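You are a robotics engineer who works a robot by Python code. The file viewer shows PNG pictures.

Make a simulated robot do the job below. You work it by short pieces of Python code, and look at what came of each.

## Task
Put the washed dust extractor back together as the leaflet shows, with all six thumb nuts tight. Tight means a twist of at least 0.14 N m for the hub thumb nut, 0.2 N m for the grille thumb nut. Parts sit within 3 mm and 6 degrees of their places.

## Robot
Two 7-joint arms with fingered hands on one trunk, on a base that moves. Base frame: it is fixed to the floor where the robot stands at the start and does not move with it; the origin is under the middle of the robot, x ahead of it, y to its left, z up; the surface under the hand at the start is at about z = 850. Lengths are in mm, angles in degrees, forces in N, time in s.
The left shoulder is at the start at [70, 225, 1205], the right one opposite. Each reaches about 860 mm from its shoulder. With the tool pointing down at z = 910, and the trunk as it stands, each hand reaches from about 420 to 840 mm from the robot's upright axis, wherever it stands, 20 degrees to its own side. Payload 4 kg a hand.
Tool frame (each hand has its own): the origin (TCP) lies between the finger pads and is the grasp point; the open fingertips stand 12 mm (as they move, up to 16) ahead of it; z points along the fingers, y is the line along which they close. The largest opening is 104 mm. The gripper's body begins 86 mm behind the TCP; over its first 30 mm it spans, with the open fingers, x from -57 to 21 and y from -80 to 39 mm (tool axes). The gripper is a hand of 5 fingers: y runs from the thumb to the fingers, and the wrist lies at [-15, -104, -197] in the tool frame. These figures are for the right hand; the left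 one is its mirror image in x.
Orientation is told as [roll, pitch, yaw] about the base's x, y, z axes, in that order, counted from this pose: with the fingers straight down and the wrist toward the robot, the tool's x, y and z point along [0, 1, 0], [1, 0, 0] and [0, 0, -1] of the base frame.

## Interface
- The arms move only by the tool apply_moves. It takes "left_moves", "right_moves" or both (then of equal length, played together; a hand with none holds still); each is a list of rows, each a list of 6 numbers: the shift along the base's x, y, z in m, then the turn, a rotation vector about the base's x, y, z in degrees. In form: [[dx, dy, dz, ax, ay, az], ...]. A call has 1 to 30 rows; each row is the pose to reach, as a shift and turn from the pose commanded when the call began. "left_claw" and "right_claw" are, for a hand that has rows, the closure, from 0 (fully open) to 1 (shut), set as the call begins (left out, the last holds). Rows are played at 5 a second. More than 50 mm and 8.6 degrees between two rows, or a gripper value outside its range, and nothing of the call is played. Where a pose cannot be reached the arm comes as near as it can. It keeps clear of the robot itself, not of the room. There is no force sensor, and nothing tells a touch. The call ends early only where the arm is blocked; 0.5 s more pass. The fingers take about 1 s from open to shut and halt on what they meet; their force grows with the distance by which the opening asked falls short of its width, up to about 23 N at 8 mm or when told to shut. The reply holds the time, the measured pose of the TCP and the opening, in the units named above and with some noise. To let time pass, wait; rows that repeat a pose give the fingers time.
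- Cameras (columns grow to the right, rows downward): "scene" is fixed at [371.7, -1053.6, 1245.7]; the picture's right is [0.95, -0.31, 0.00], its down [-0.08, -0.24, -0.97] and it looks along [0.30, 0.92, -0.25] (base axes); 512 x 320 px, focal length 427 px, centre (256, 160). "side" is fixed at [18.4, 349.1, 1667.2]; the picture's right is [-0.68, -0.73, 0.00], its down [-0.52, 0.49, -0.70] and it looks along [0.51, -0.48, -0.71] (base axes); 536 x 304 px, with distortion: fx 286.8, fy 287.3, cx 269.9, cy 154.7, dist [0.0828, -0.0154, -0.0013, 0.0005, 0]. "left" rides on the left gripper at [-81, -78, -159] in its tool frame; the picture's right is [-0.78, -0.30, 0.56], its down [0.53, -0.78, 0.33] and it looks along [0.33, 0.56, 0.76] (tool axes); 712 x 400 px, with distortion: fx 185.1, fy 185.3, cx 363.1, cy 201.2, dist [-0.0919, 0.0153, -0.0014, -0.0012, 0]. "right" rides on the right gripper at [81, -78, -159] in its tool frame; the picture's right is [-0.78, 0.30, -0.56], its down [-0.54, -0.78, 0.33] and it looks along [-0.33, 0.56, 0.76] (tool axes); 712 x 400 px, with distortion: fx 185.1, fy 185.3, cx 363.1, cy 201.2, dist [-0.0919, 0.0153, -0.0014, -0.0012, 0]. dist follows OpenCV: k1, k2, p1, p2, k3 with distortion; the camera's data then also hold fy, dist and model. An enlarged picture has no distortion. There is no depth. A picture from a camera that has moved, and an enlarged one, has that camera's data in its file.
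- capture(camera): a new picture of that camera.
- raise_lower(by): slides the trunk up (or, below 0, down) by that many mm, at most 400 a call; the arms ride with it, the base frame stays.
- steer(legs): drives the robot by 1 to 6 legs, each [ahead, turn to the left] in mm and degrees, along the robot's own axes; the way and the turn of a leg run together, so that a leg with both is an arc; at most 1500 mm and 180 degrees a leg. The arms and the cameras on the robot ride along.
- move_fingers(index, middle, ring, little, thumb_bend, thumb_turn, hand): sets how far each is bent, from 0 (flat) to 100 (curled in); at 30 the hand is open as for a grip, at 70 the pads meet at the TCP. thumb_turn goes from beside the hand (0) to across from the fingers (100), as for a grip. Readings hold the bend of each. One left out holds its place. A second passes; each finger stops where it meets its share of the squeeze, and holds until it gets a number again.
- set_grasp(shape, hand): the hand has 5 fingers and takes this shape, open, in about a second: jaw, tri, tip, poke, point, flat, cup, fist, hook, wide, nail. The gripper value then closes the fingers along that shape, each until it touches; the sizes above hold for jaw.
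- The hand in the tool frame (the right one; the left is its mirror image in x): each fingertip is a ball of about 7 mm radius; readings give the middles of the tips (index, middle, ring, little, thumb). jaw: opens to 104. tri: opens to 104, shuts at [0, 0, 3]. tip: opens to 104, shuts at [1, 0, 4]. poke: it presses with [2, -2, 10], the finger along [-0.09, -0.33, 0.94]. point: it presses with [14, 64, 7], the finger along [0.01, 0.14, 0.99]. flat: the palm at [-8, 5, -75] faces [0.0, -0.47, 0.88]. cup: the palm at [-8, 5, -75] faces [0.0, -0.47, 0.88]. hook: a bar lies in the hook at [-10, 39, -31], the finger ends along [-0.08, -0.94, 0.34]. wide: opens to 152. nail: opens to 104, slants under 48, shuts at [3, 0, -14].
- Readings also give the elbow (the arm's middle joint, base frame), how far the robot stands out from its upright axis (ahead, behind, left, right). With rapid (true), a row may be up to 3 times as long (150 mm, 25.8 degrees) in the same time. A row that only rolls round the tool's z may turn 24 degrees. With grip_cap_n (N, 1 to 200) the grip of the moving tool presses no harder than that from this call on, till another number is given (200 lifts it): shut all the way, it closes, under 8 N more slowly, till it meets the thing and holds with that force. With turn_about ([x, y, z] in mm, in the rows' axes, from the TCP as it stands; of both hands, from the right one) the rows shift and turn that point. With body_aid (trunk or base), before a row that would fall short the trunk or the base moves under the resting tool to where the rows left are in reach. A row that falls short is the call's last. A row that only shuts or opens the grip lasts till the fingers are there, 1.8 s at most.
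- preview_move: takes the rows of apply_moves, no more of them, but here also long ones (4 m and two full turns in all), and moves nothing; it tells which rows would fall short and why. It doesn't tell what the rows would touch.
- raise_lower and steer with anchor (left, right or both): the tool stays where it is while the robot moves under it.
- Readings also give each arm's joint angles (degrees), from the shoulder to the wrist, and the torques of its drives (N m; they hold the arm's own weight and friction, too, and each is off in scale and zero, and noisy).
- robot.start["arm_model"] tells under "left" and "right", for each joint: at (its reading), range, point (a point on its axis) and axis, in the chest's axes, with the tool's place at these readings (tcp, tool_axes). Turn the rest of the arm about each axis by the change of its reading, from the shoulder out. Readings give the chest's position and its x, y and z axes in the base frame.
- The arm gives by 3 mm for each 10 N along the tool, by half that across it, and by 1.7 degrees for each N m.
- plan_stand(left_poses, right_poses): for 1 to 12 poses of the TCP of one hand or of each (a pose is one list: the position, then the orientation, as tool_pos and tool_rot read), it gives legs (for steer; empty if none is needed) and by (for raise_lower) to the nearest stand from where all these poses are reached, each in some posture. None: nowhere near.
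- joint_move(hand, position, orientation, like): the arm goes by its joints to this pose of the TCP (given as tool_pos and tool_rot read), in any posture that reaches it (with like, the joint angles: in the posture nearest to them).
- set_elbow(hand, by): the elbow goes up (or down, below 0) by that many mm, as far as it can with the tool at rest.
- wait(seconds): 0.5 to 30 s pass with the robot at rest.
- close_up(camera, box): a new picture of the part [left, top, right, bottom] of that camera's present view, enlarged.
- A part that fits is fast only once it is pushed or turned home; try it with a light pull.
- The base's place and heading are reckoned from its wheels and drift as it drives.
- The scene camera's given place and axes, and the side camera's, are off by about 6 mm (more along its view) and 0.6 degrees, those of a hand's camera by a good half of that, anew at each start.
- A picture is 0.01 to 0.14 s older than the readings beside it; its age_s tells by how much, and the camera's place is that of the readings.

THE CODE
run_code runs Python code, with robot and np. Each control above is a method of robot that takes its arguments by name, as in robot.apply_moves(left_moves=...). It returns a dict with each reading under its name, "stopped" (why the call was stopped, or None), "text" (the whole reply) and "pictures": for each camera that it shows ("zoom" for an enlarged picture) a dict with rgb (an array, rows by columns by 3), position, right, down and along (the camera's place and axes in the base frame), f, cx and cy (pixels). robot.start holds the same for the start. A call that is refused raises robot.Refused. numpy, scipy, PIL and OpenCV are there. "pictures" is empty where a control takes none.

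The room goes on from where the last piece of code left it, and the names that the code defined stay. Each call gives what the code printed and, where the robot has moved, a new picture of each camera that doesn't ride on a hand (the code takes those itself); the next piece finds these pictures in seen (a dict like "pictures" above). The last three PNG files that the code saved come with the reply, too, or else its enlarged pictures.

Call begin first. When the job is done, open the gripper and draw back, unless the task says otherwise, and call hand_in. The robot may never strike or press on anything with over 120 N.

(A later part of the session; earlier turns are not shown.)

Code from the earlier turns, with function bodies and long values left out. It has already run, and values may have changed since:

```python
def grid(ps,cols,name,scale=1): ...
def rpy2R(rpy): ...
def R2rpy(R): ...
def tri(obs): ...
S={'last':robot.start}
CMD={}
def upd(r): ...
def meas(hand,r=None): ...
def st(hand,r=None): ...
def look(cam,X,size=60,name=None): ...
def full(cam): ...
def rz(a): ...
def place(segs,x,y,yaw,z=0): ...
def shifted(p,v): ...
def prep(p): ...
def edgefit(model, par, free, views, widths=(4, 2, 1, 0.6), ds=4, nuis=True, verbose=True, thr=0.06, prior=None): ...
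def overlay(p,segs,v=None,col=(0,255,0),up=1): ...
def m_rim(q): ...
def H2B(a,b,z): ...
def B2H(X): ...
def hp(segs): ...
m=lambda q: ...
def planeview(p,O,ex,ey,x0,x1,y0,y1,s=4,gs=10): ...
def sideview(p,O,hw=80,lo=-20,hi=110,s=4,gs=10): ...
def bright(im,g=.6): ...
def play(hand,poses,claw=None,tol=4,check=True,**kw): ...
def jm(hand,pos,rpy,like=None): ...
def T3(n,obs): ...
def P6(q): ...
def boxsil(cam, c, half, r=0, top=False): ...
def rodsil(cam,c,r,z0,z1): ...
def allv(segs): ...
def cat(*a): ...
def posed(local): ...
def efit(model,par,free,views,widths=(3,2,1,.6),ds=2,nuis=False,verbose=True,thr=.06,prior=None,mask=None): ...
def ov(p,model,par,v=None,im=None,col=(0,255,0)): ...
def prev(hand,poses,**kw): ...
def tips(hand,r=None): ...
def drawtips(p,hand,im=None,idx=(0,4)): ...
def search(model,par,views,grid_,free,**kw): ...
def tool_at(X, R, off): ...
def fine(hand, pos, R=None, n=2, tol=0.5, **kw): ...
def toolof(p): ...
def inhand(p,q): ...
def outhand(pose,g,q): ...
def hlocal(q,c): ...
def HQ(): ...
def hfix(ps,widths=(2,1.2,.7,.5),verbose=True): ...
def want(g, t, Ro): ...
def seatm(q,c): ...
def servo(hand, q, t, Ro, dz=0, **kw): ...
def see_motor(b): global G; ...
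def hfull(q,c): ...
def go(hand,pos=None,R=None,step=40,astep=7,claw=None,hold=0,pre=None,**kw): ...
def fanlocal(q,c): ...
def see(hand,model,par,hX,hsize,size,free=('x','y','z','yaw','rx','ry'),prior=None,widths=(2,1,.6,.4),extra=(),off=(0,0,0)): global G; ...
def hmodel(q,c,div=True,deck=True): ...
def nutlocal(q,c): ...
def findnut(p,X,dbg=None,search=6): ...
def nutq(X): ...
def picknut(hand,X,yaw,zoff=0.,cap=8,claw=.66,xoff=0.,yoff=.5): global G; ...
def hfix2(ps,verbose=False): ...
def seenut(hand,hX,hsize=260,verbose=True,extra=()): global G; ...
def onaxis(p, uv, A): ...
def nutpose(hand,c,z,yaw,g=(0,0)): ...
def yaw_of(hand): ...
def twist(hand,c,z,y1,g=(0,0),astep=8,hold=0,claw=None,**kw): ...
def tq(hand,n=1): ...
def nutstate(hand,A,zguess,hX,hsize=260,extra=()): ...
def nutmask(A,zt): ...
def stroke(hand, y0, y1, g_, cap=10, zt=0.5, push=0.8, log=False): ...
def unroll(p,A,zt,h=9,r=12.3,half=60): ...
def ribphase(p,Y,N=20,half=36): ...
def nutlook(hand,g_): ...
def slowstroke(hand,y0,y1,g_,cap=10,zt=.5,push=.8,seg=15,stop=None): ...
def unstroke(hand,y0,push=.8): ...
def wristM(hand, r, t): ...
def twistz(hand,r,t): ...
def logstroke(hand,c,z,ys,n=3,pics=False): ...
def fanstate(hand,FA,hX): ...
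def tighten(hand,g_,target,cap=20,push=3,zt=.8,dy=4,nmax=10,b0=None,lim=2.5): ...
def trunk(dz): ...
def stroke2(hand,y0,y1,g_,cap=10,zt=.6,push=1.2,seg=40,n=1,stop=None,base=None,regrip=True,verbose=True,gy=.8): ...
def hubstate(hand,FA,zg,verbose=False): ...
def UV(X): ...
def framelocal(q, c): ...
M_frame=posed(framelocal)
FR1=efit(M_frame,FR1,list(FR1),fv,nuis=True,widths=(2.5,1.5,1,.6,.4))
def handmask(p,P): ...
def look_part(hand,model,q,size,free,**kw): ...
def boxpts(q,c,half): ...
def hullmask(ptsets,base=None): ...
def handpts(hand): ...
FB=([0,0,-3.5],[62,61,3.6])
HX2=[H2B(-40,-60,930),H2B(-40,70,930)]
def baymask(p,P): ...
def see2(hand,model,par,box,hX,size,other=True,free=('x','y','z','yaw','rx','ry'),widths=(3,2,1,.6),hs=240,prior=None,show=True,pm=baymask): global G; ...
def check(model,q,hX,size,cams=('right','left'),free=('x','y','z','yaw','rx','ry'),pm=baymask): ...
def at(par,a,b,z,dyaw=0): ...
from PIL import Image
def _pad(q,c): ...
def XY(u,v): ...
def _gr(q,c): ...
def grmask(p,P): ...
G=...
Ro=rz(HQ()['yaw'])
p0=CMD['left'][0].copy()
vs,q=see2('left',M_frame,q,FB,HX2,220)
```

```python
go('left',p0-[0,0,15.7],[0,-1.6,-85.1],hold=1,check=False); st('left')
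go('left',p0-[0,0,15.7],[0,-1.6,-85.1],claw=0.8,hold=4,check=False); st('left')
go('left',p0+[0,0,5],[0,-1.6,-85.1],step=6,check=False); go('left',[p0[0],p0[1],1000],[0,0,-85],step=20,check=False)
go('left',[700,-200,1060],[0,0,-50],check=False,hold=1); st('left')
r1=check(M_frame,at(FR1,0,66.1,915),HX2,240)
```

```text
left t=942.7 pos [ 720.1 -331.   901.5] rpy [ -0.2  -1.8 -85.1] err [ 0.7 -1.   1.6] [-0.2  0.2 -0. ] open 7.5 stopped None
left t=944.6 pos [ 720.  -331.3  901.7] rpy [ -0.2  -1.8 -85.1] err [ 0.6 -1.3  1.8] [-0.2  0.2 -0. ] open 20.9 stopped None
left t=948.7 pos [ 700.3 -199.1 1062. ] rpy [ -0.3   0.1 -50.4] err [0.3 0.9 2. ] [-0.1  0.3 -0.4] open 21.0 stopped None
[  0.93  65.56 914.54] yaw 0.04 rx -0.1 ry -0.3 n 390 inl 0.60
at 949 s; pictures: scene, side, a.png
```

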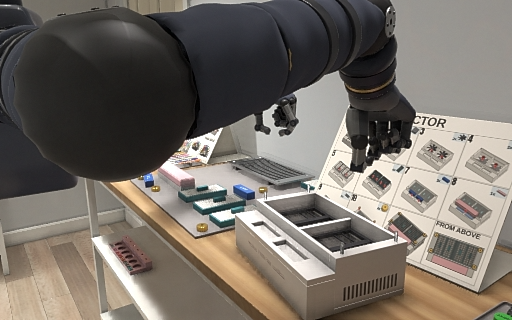

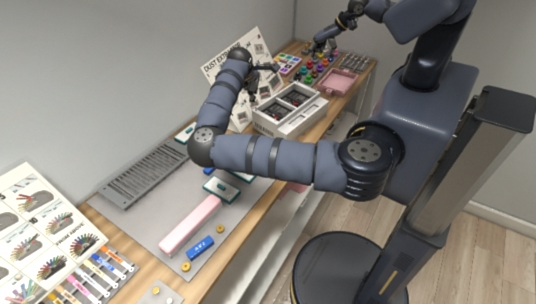

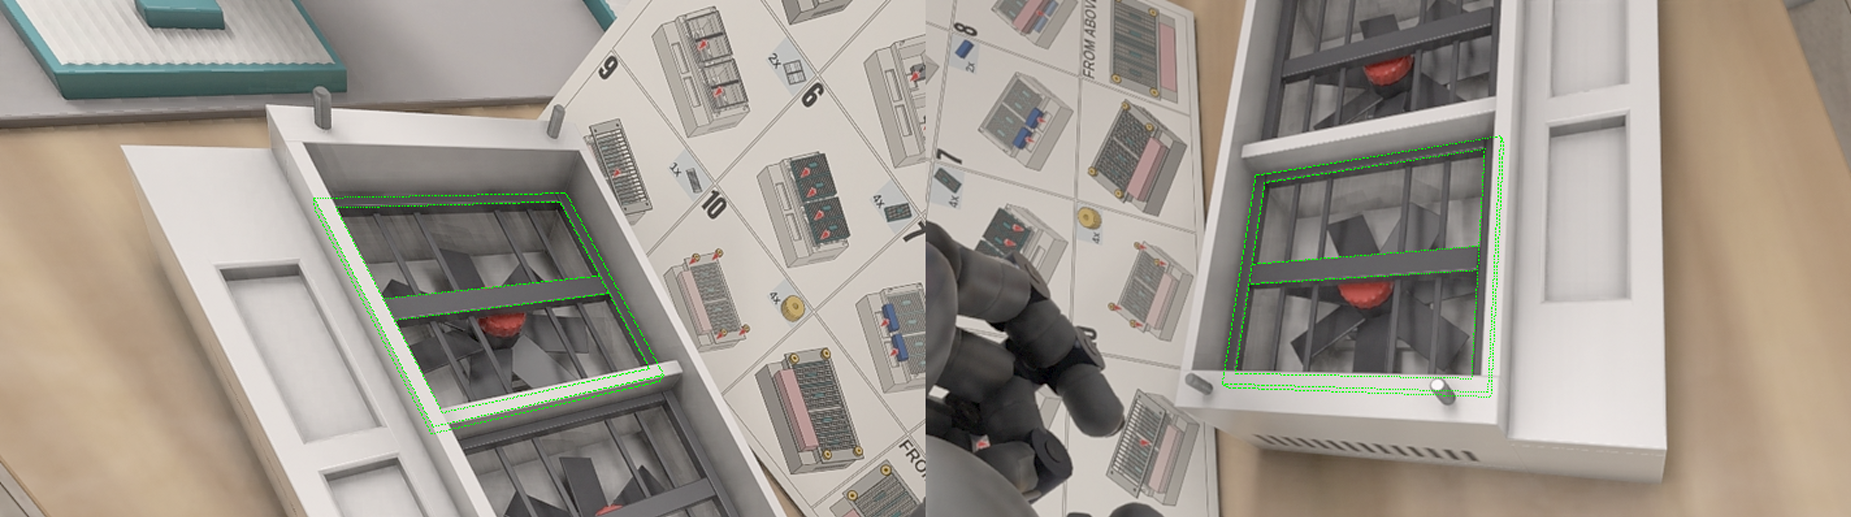

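```python
r2=check(M_frame,at(FR1,0,-66.1,915),HX2,240)
```

```text
[  1.82 -65.53 913.78] yaw -0.06 rx -0.4 ry 0.0 n 448 inl 0.46
at 949 s; pictures: a.png
```

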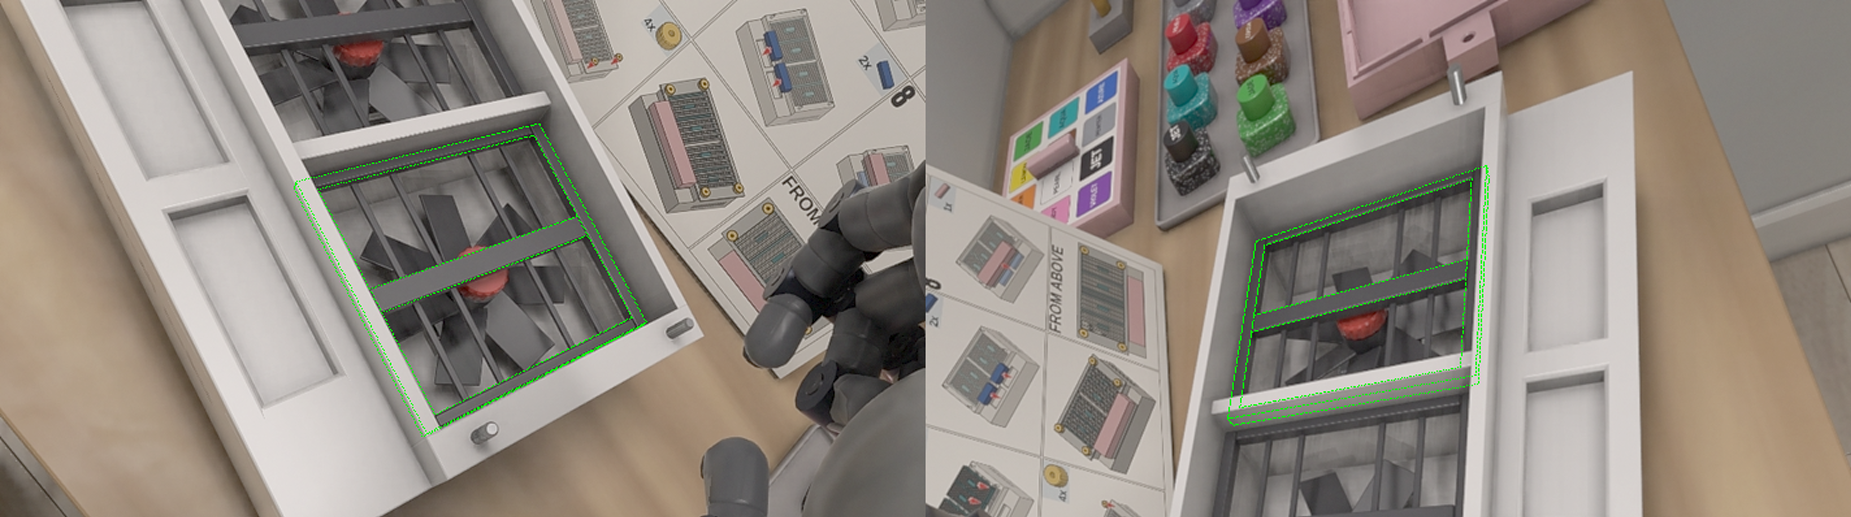

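```python
pr=full('right'); 
Image.fromarray(pr['rgb']).resize((1424,800),Image.LANCZOS).save('a.png')
pl=full('left')
Image.fromarray(pl['rgb']).resize((1424,800),Image.LANCZOS).save('b.png')
```

```text
at 949 s; pictures: a.png, b.png
```

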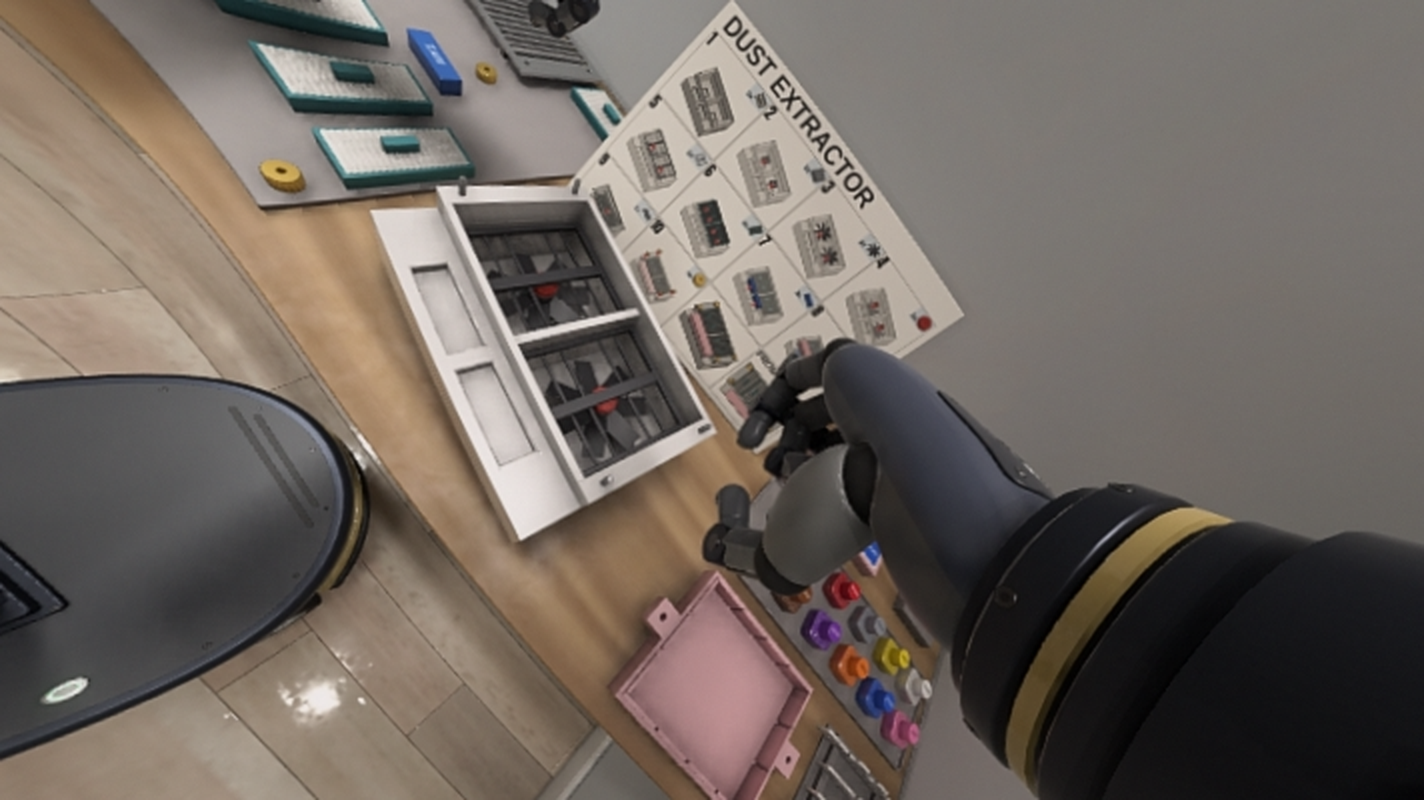

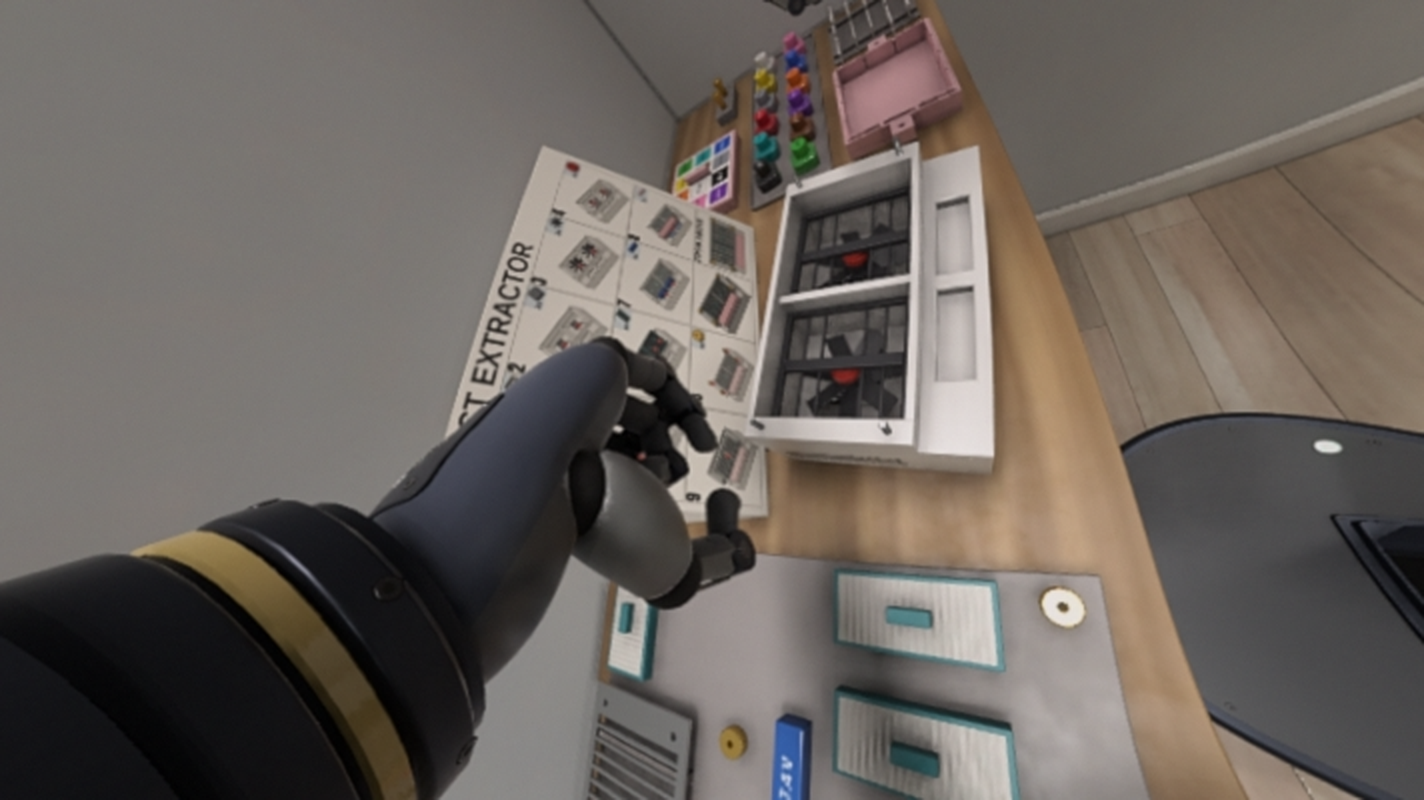

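```python
def zz(cam,cx,cy,w,rot):
    h=w*400/712
    p=robot.close_up(camera=cam,box=[int(cx-w/2),int(cy-h/2),int(cx+w/2),int(cy+h/2)])['pictures']['zoom']
    im=Image.fromarray(p['rgb']).rotate(rot,Image.BICUBIC,expand=False)
    return np.array(im)
ims=[zz('right',356,114,90,55),zz('right',380,148,90,55),zz('left',332,112,90,-75),zz('left',363,122,90,-80),zz('right',354,168,90,55),zz('right',327,138,90,55)]
grid([bright(i,0.8) for i in ims],2,'a.png',1.2)
FV=[]
FV.append(dict(f3=look('right',[638,-150,875],170),f2=look('right',[613,-50,875],170)))
FV.append(dict(f3=look('left',[638,-150,875],170),f2=look('left',[613,-50,875],170),f4=look('left',[905,-40,875],170)))
grid([v for d in FV for v in d.values() if v is not None],2,'b.png',1)
```

```text
at 949 s; pictures: a.png, b.png
```

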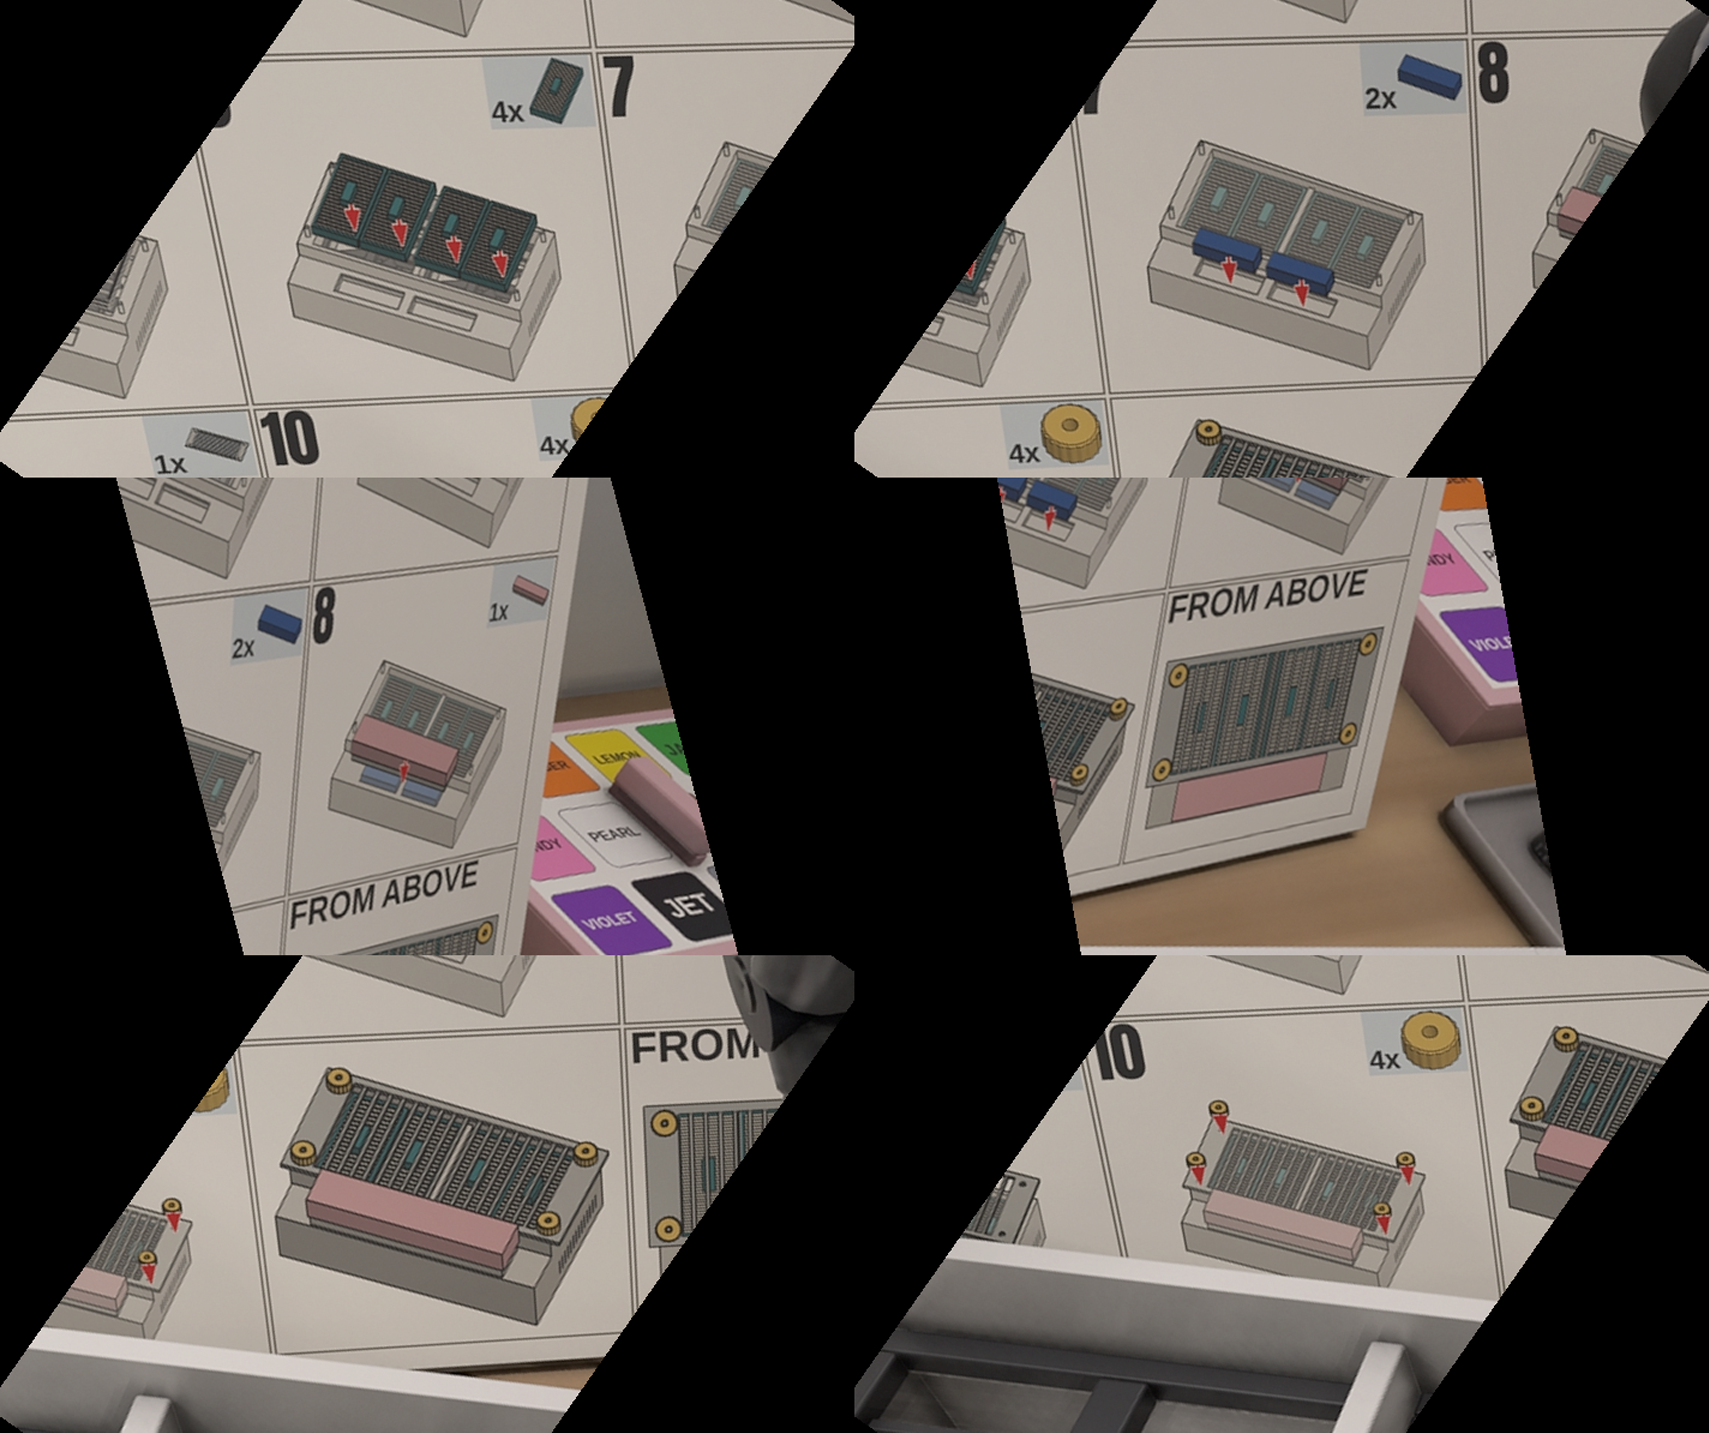

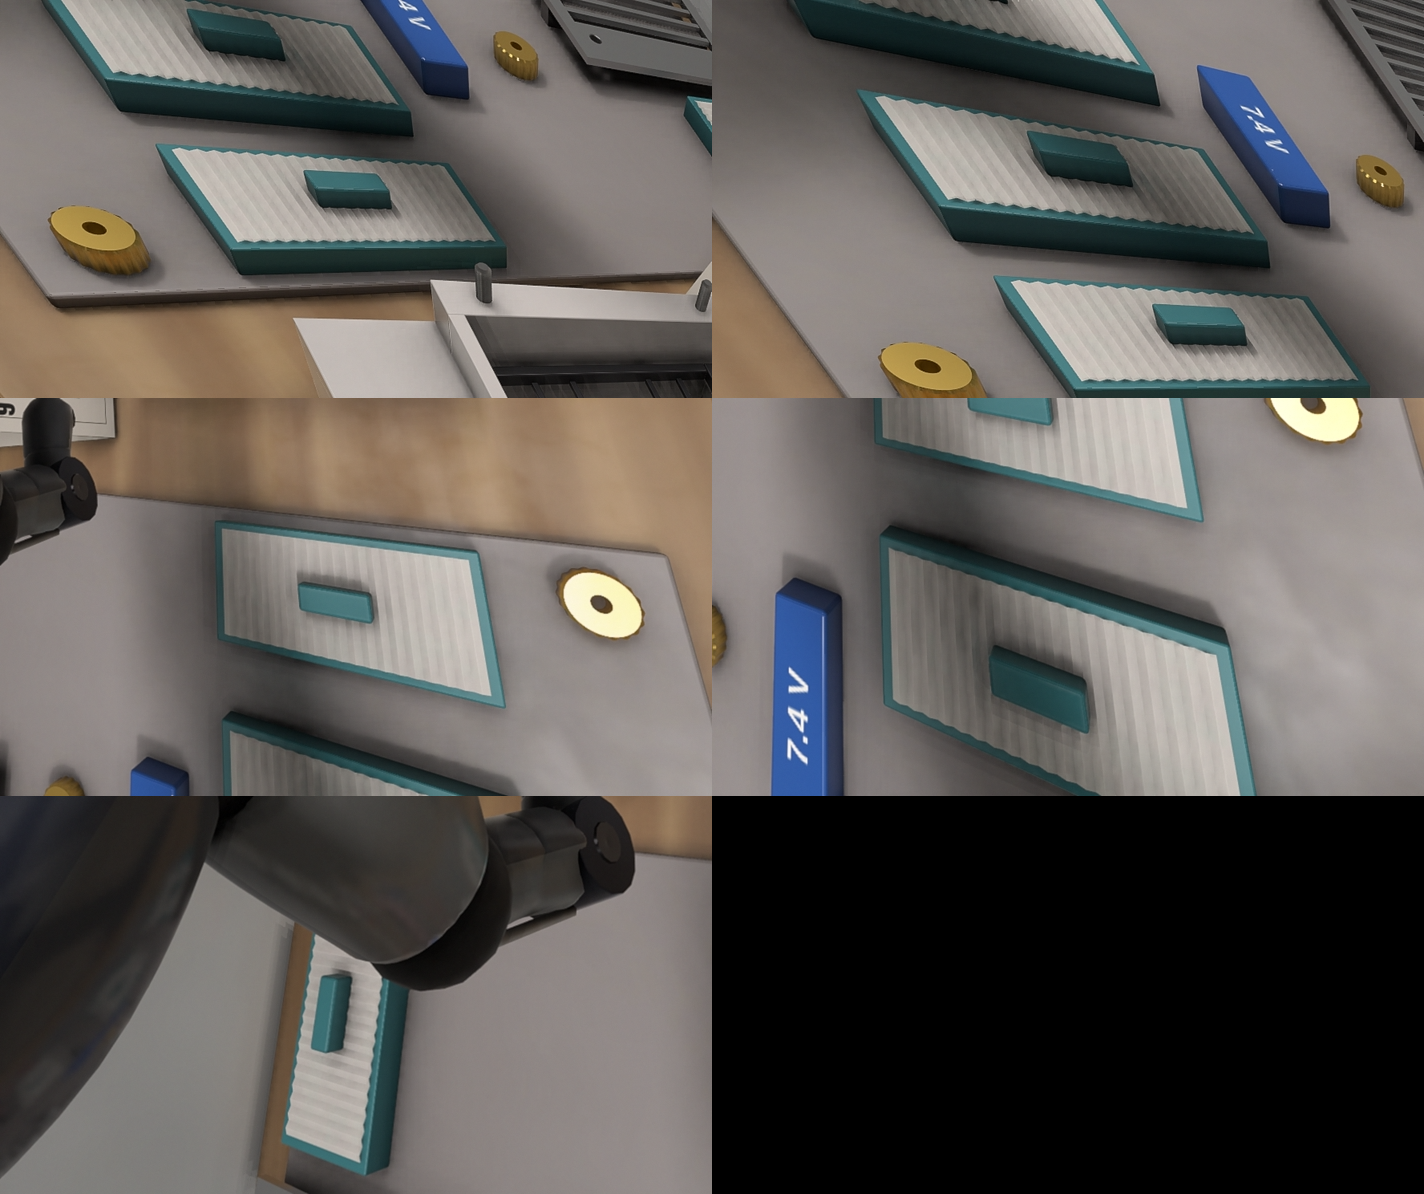

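```python
def _fil(q,c):
    return cat(boxsil(c,[0,0,-q['h']/2],[q['la'],q['lb'],q['h']/2],0.5,top=True),
               boxsil(c,[0,0,q['th']/2],[q['ta'],q['tb'],q['th']/2],1.0,top=False))
M_fil=posed(_fil)
v3=[FV[0]['f3'],FV[1]['f3']]
cs=[tri([(v3[0],a),(v3[1],(b[0],b[1]-398))]) for a,b in [((157,144),(504,706)),((449,151),(219,638)),((506,247),(216,522)),((234,248),(479,552))]]
print(cs)
cs=np.array([c_[0] for c_ in cs]); cc=cs.mean(0); d=(cs[1]-cs[0])+(cs[2]-cs[3])
q=dict(x=cc[0],y=cc[1],z=cc[2],yaw=np.degrees(np.arctan2(d[1],d[0])),la=62,lb=30,h=cc[2]-858.3,ta=16,tb=5.5,th=11)
q=efit(M_fil,q,['x','y','z','yaw','la','lb'],v3,widths=(3,2,1))
q=efit(M_fil,q,['x','y','z','yaw','la','lb','h','ta','tb','th'],v3,widths=(2,1,.6),nuis=True)
FI3=q
grid([ov(p,M_fil,q) for p in v3],2,'a.png',1.3)
```

```text
[(array([ 562.89102446, -121.05089678,  872.74061408]), array([0.41, 0.41])), (array([680.35431816, -96.06622092, 882.59906657]), array([1.05, 1.05])), (array([ 695.13952815, -149.53349712,  871.84639473]), array([0.33, 0.33])), (array([ 576.45174741, -178.62089123,  873.85223936]), array([0.28, 0.28]))]
{'x': 628.54, 'y': -135.41, 'z': 872.66, 'yaw': 13.33, 'la': 61.49, 'lb': 29.74} n 424 med 0.213 inl 0.47
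{'x': 629.02, 'y': -135.23, 'z': 873.98, 'yaw': 13.28, 'la': 61.56, 'lb': 29.74, 'h': 15.8, 'ta': 15.86, 'tb': 5.89, 'th': 12.01} n 445 med 0.079 inl 0.8
at 949 s; pictures: a.png
```

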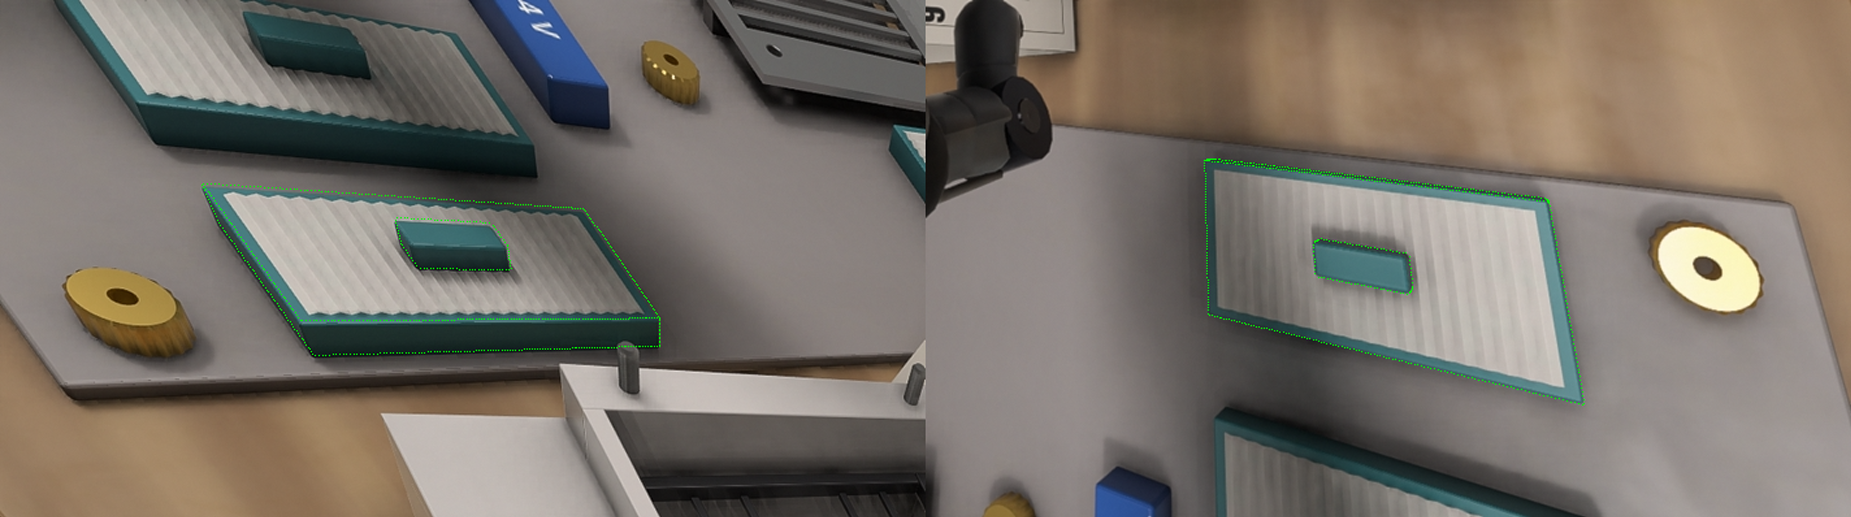

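```python
go('left',[690,120,1060],[0,0,-20],check=False); upd(robot.set_grasp(shape='tri',hand='left'))
go('left',[640,260,1080],[0,0,-20],claw=0.7,check=False); st('left')
upd(robot.set_grasp(shape='tri',hand='right'))
FIL={k:v for k,v in FI3.items() if k not in('V','inl','n')}
def hoverfil(hand,q,yaw,zh=935):
    go(hand,[q['x'],q['y'],zh],[0,0,yaw],claw=0.72,hold=2,check=False); st(hand)
    p=look(hand,[q['x'],q['y'],875],170)
    q2=efit(M_fil,q,['x','y','yaw'],[p],widths=(4,3,2,1,.6),mask=handmask)
    return p,q2
prev('right',[(np.array([660,-400,1060.]),rpy2R([0,0,80])),(np.array([629,-135,1020.]),rpy2R([0,0,103.3])),(np.array([629,-135,885.]),rpy2R([0,0,103.3]))])
go('right',[660,-400,1060],[0,0,80],claw=0.72); go('right',[629,-135,1020],[0,0,103.3])
p,q=hoverfil('right',FIL,103.3)
grid([ov(p,M_fil,q),look('scene',[629,-135,900],200)],2,'a.png',1.2)
```

```text
left t=953.2 pos [ 638.6  261.6 1080.9] rpy [ -0.3  -0.3 -20.1] err [-1.4  1.6  0.9] [-0.4 -0.2 -0.1] open 34.2 stopped None
right every row is in reach
right fingertips at the last pose, as now bent (base frame): [[607.0, -83.0, 881.0], [625.0, -79.0, 880.0], [655.0, -137.0, 940.0], [666.0, -137.0, 946.0], [642.0, -194.0, 882.0]]
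right t=959.1 pos [ 627.5 -136.2  933.9] rpy [ -0.1  -0.1 103.5] err [-1.5 -1.  -1.1] [ 0.1 -0.1  0.2] open 29.3 stopped None
{'x': 628.59, 'y': -135.88, 'yaw': 13.17} n 200 med 0.11 inl 0.73
at 959 s; pictures: scene, side, a.png
```

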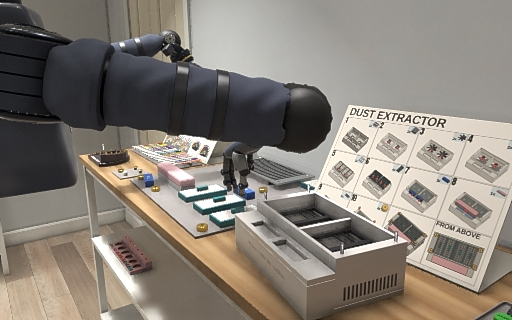

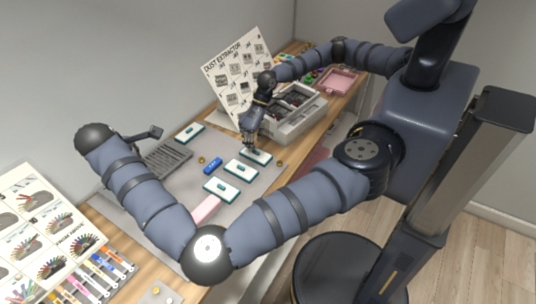

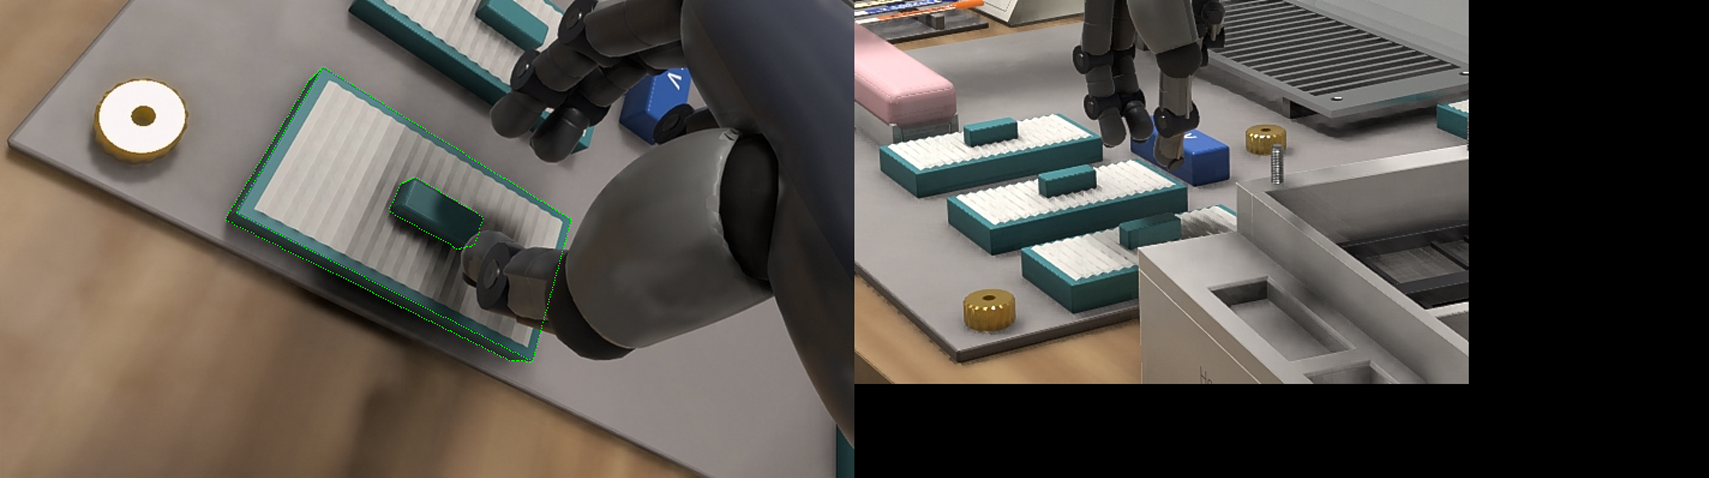

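```python
def avgpos(hand,n=3):
    P=[meas(hand)[0]]
    for i in range(n-1):
        upd(robot.wait(seconds=0.5)); P.append(meas(hand)[0])
    return np.mean(P,0)
def settle_to(hand,X,R,n=1,**kw):
    # command so that the measured TCP comes to X
    for i in range(n):
        e=avgpos(hand)-CMD[hand][0]
        go(hand,np.array(X)-e,R,hold=1,check=False,**kw)
def gripfil(hand,q,yaw,cap=12,lift=60):
    global G
    X=np.array([q['x'],q['y'],885.5]); R=[0,0,yaw]
    go(hand,X+[0,0,14],R,step=15,hold=1,check=False)
    settle_to(hand,X,R,step=5); st(hand)
    go(hand,CMD[hand][0],R,claw=1.0,hold=3,grip_cap_n=cap,check=False); st(hand)
    go(hand,CMD[hand][0]+[0,0,16],R,step=6,check=False); go(hand,CMD[hand][0]+[0,0,lift-16],R,step=15,hold=1,check=False); st(hand)
    p=look(hand,[q['x'],q['y'],875+lift],170)
    q2=efit(M_fil,dict(q,z=q['z']+lift,rx=0,ry=0),['x','y','z','yaw','rx','ry'],[p],widths=(4,3,2,1,.6),mask=handmask)
    G=inhand(p,q2); print(np.round(G[0],1))
    return p,q2
p,qh=gripfil('right',q,q['yaw']+90)
grid([ov(p,M_fil,qh),look('scene',[629,-135,930],200)],2,'a.png',1.2)
```

```text
right t=962.3 pos [ 628.9 -135.6  885.3] rpy [ -0.1   0.  103.3] err [ 0.2 -1.3 -0.7] [ 0.  -0.1  0.1] open 29.7 stopped None
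right t=964.2 pos [ 629.3 -135.4  885.2] rpy [ -0.1   0.  103.3] err [ 0.6 -1.1 -0.8] [ 0.  -0.1  0.1] open 7.6 stopped None
right t=966.3 pos [ 628.2 -136.9  945.9] rpy [  0.    0.  103.1] err [-0.5 -2.6 -0.1] [ 0.   0.  -0.1] open 7.1 stopped None
{'x': 627.96, 'y': -136.97, 'z': 933.27, 'yaw': 12.98, 'rx': 0.02, 'ry': 1.24} n 155 med 0.056 inl 0.77
[ 0.7 -0.4 11.7]
at 966 s; pictures: scene, side, a.png
```

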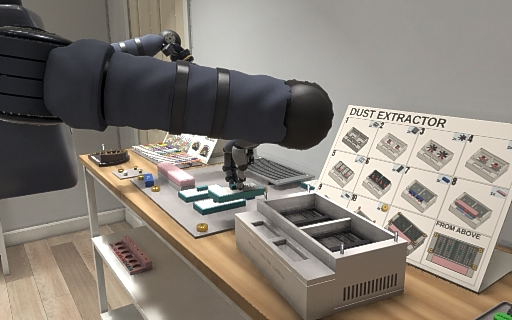

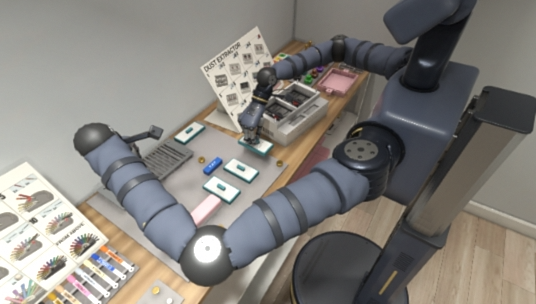

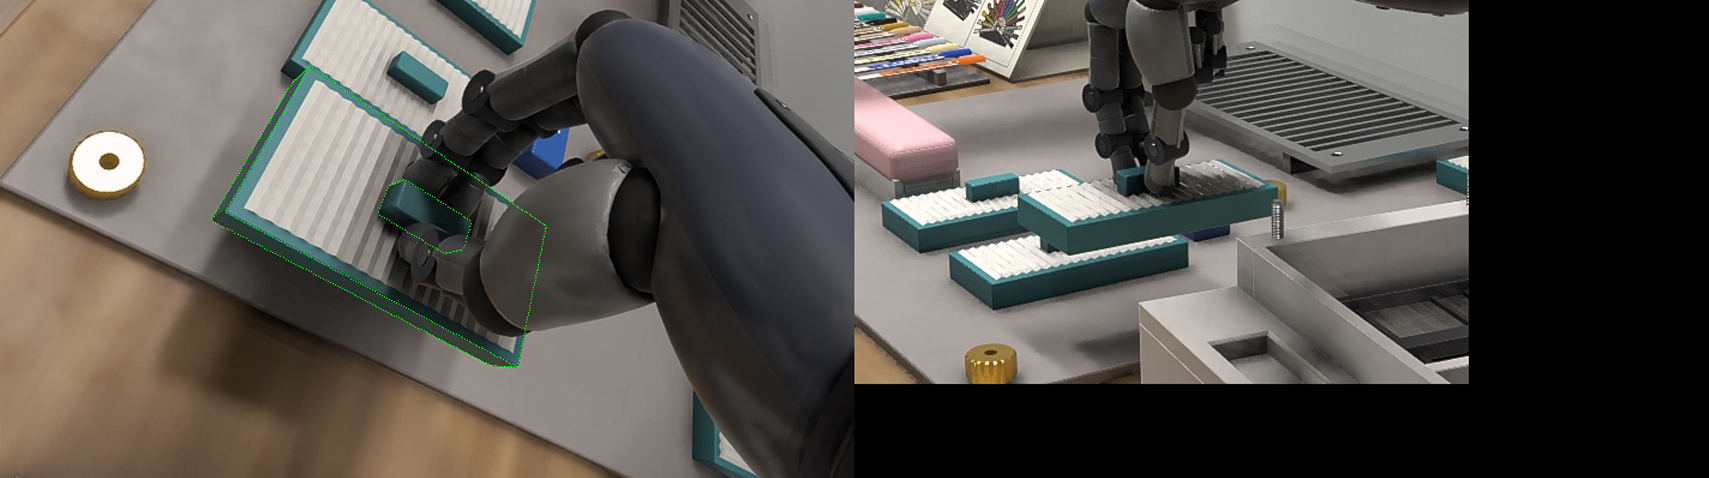

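```python
FLB=([0,0,-2],[62,30,14])
Ro=rz(HQ()['yaw'])
def carry(hand,b,z=1005,zl=975):
    pos,Rw=want(G,H2B(0,b,z),Ro)
    c=CMD[hand][0].copy(); c[2]=pos[2]
    go(hand,c,None if False else CMD[hand][1],step=25,check=False)
    go(hand,pos,Rw,step=30,astep=5,check=False)
    pos,Rw=want(G,H2B(0,b,zl),Ro)
    go(hand,pos,Rw,step=12,hold=1,check=False); st(hand)
pos,Rw=want(G,H2B(0,-97.3,930),Ro); prev('right',[(pos+[0,0,60],Rw),(pos,Rw)])
carry('right',-97.3)
go('left',[700,-130,1080],[0,0,-25],check=False,hold=1)
vs,q=see2('right',M_fil,qh,FLB,HX2,200)
```

```text
right every row is in reach
right fingertips at the last pose, as now bent (base frame): [[721.0, -482.0, 936.0], [738.0, -481.0, 937.0], [755.0, -493.0, 1007.0], [767.0, -493.0, 1012.0], [732.0, -504.0, 938.0]]
right t=971.8 pos [ 731.6 -492.4  984.8] rpy [-0.8  0.2 95.7] err [ 0.3 -2.  -1.9] [-0.2  0.4 -0.1] open 7.9 stopped None
fix right [-0.9 -1.1 -0.6  0.  -0.1  0. ] n649 0.63 | left [-0.8  1.4 -0.   0.1 -0.   0. ] n555 0.54
  own  [ -0.35 -99.15 970.36] yaw -4.38 rx -1.0 ry -6.1 n 147 inl 0.52 hand [ 1.   1.  14.5] open 7.9 cmd-true z 1.8
  both [ -0.21 -99.19 970.2 ] yaw -4.38 rx -0.2 ry -5.6 n 241 inl 0.39
at 975 s; pictures: scene, side, a.png
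```

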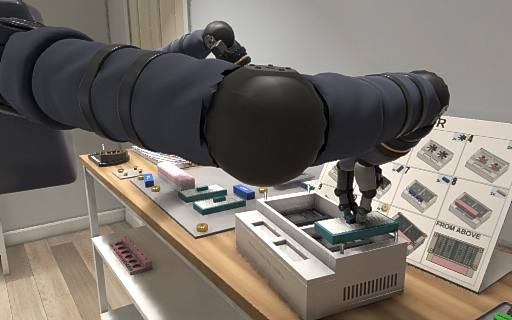

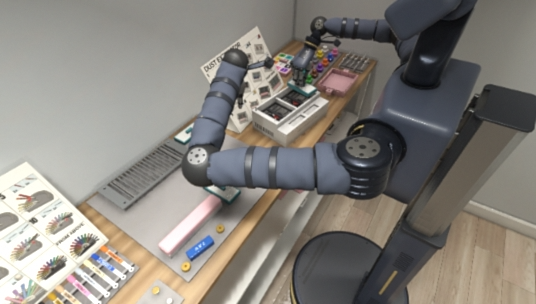

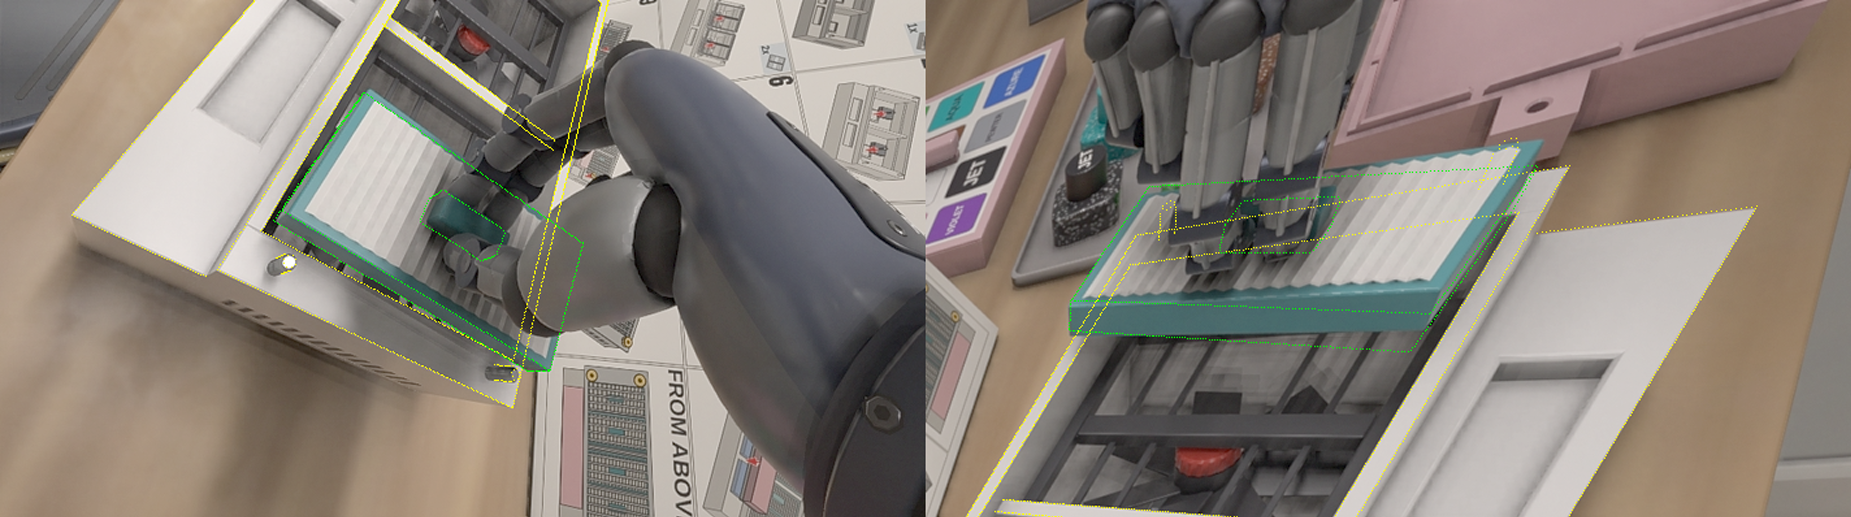

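```python
def rep(q,tag=''):
    h=B2H([q['x'],q['y'],q['z']]); print(tag,np.round(h,2),'yaw %.2f rx %.1f ry %.1f n %d inl %.2f'%((q['yaw']-HQ()['yaw']+90)%180-90,q.get('rx',0),q.get('ry',0),q['n'],q['inl']))
def hb(p,P): return handmask(p,P)&baymask(p,P)
q0=at(FIL,0,-99,973); q0.update(rx=0,ry=0)
q=search(M_fil,q0,vs,[dict(yaw=d) for d in (-12,-8,-4,0,4,8)],['x','y','z','yaw','rx','ry'],widths=(3,2,1,.6),mask=hb); rep(q)
grid([ov(p,M_fil,q) for p in vs],2,'a.png',1.3); print(tips('right'), S['last']['right_fingertips'], S['last']['right_bend'])
print([list(v.keys()) for v in vs])
```

```text
{'x': 731.95, 'y': -493.26, 'z': 972.5, 'yaw': 2.56, 'rx': -0.09, 'ry': -0.97} 814 0.58
 [  0.85 -99.82 972.5 ] yaw -3.16 rx -0.1 ry -1.0 n 814 inl 0.58
Traceback (most recent call last):
  File "code145", line 6, in <module>
    grid([ov(p,M_fil,q) for p in vs],2,'a.png',1.3); print(tips('right'), S['last']['right_fingertips'], S['last']['right_bend'])
          ~~^^^^^^^^^^^
  File "code31", line 71, in ov
    s,val=model(par,q['position']); im=(p['rgb'] if im is None else im).copy()
                    ~^^^^^^^^^^^^
TypeError: list indices must be integers or slices, not str
at 975 s; pictures: none, as the robot has not moved
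```

```python
print([len(v) for v in vs])
grid([ov(v[0],M_fil,q) for v in vs],2,'a.png',1.3); print(S['last']['right_fingertips'], S['last']['right_bend'])
```

```text
[3, 3]
[[7.8, 9.7, 4.2], [-9.4, 9.3, 4.2], [-24.9, -4.5, -66.1], [-37.6, -4.8, -70.7], [0.6, -12.1, 2.9]] [68.0, 69.0, 100.0, 100.0, 67.0, 100.0]
at 975 s; pictures: a.png
```

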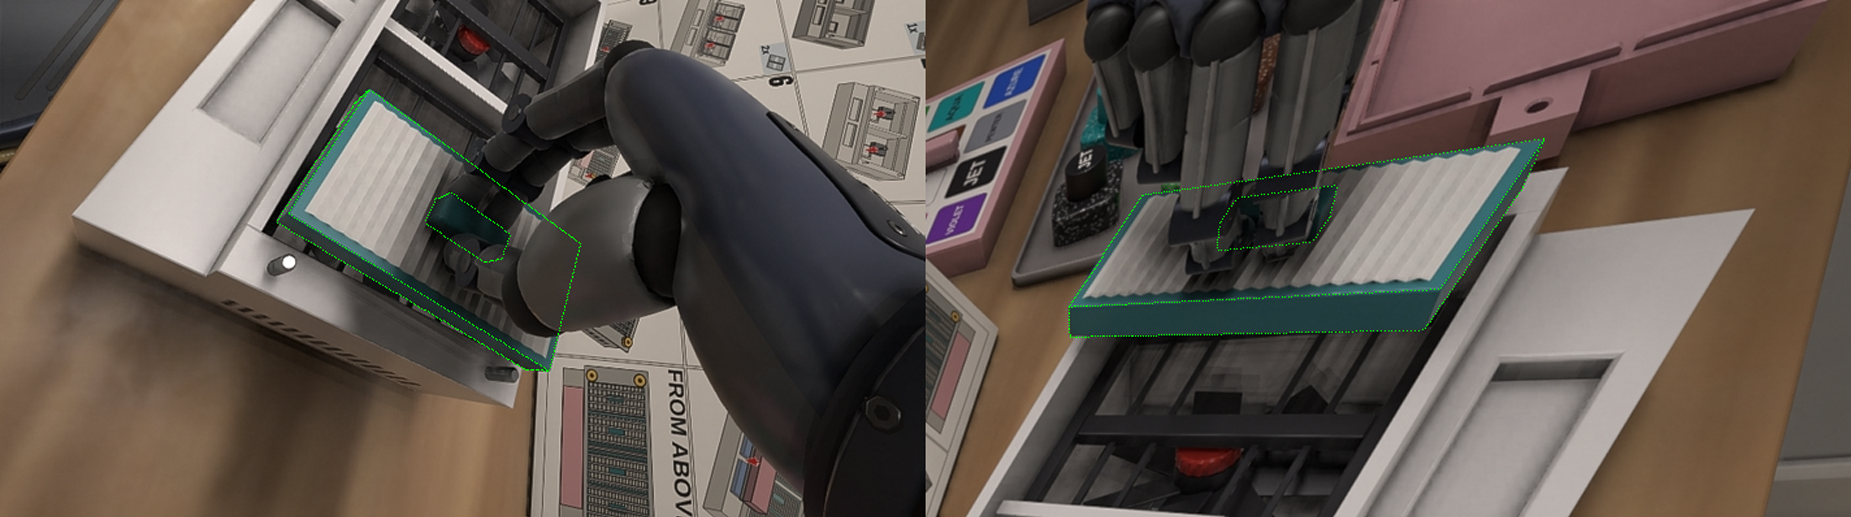

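```python
import io,contextlib
def see3(hand,model,par,box,hX,size,other=True,pm=baymask,yaws=(-6,-3,0,3,6),show=True,extra=()):
    global G
    G0=G
    buf=io.StringIO()
    with contextlib.redirect_stdout(buf):
        vs,q=see2(hand,model,par,box,hX,size,other=other,show=False,pm=pm)
    print(buf.getvalue().split('\n')[0])
    v0=[v[0] for v in vs]
    q0=outhand(toolof(v0[0]),G0,par)
    mk=(lambda p,P: handmask(p,P)&pm(p,P)) if pm else handmask
    with contextlib.redirect_stdout(buf):
        q=search(model,q0,v0,[dict(yaw=d) for d in yaws]+list(extra),['x','y','z','yaw','rx','ry'],widths=(3,2,1,.6),mask=mk)
    G=inhand(v0[0],q)
    rep(q,'  fit'); print('  in hand',np.round(G[0],1),'open',S['last'][hand+'_opening'])
    if show: grid([ov(p,model,q) for p in v0],2,'a.png',1.3)
    return vs,q
G=inhand(vs[0][0],q)
servo('right',q,H2B(0,-97.0,964),Ro,step=4,astep=1,hold=2,check=False); st('right')
vs,q=see3('right',M_fil,q,FLB,HX2,200)
```

```text
right t=975.8 pos [ 729.6 -489.3  976.6] rpy [-0.2 -0.3 99.1] err [-0.8 -1.6 -1.6] [0.2 0.  0.2] open 7.9 stopped None
fix right [ 0.5 -0.7  0.1 -0.1 -0.1 -0.1] n670 0.51 | left [-0.6  1.1 -0.1  0.1 -0.   0. ] n581 0.55
  fit [  0.28 -96.49 963.98] yaw -0.02 rx 0.6 ry -0.1 n 367 inl 0.59
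  in hand [-0.2  0.3 12.4] open 7.9
at 976 s; pictures: scene, side, a.png
```

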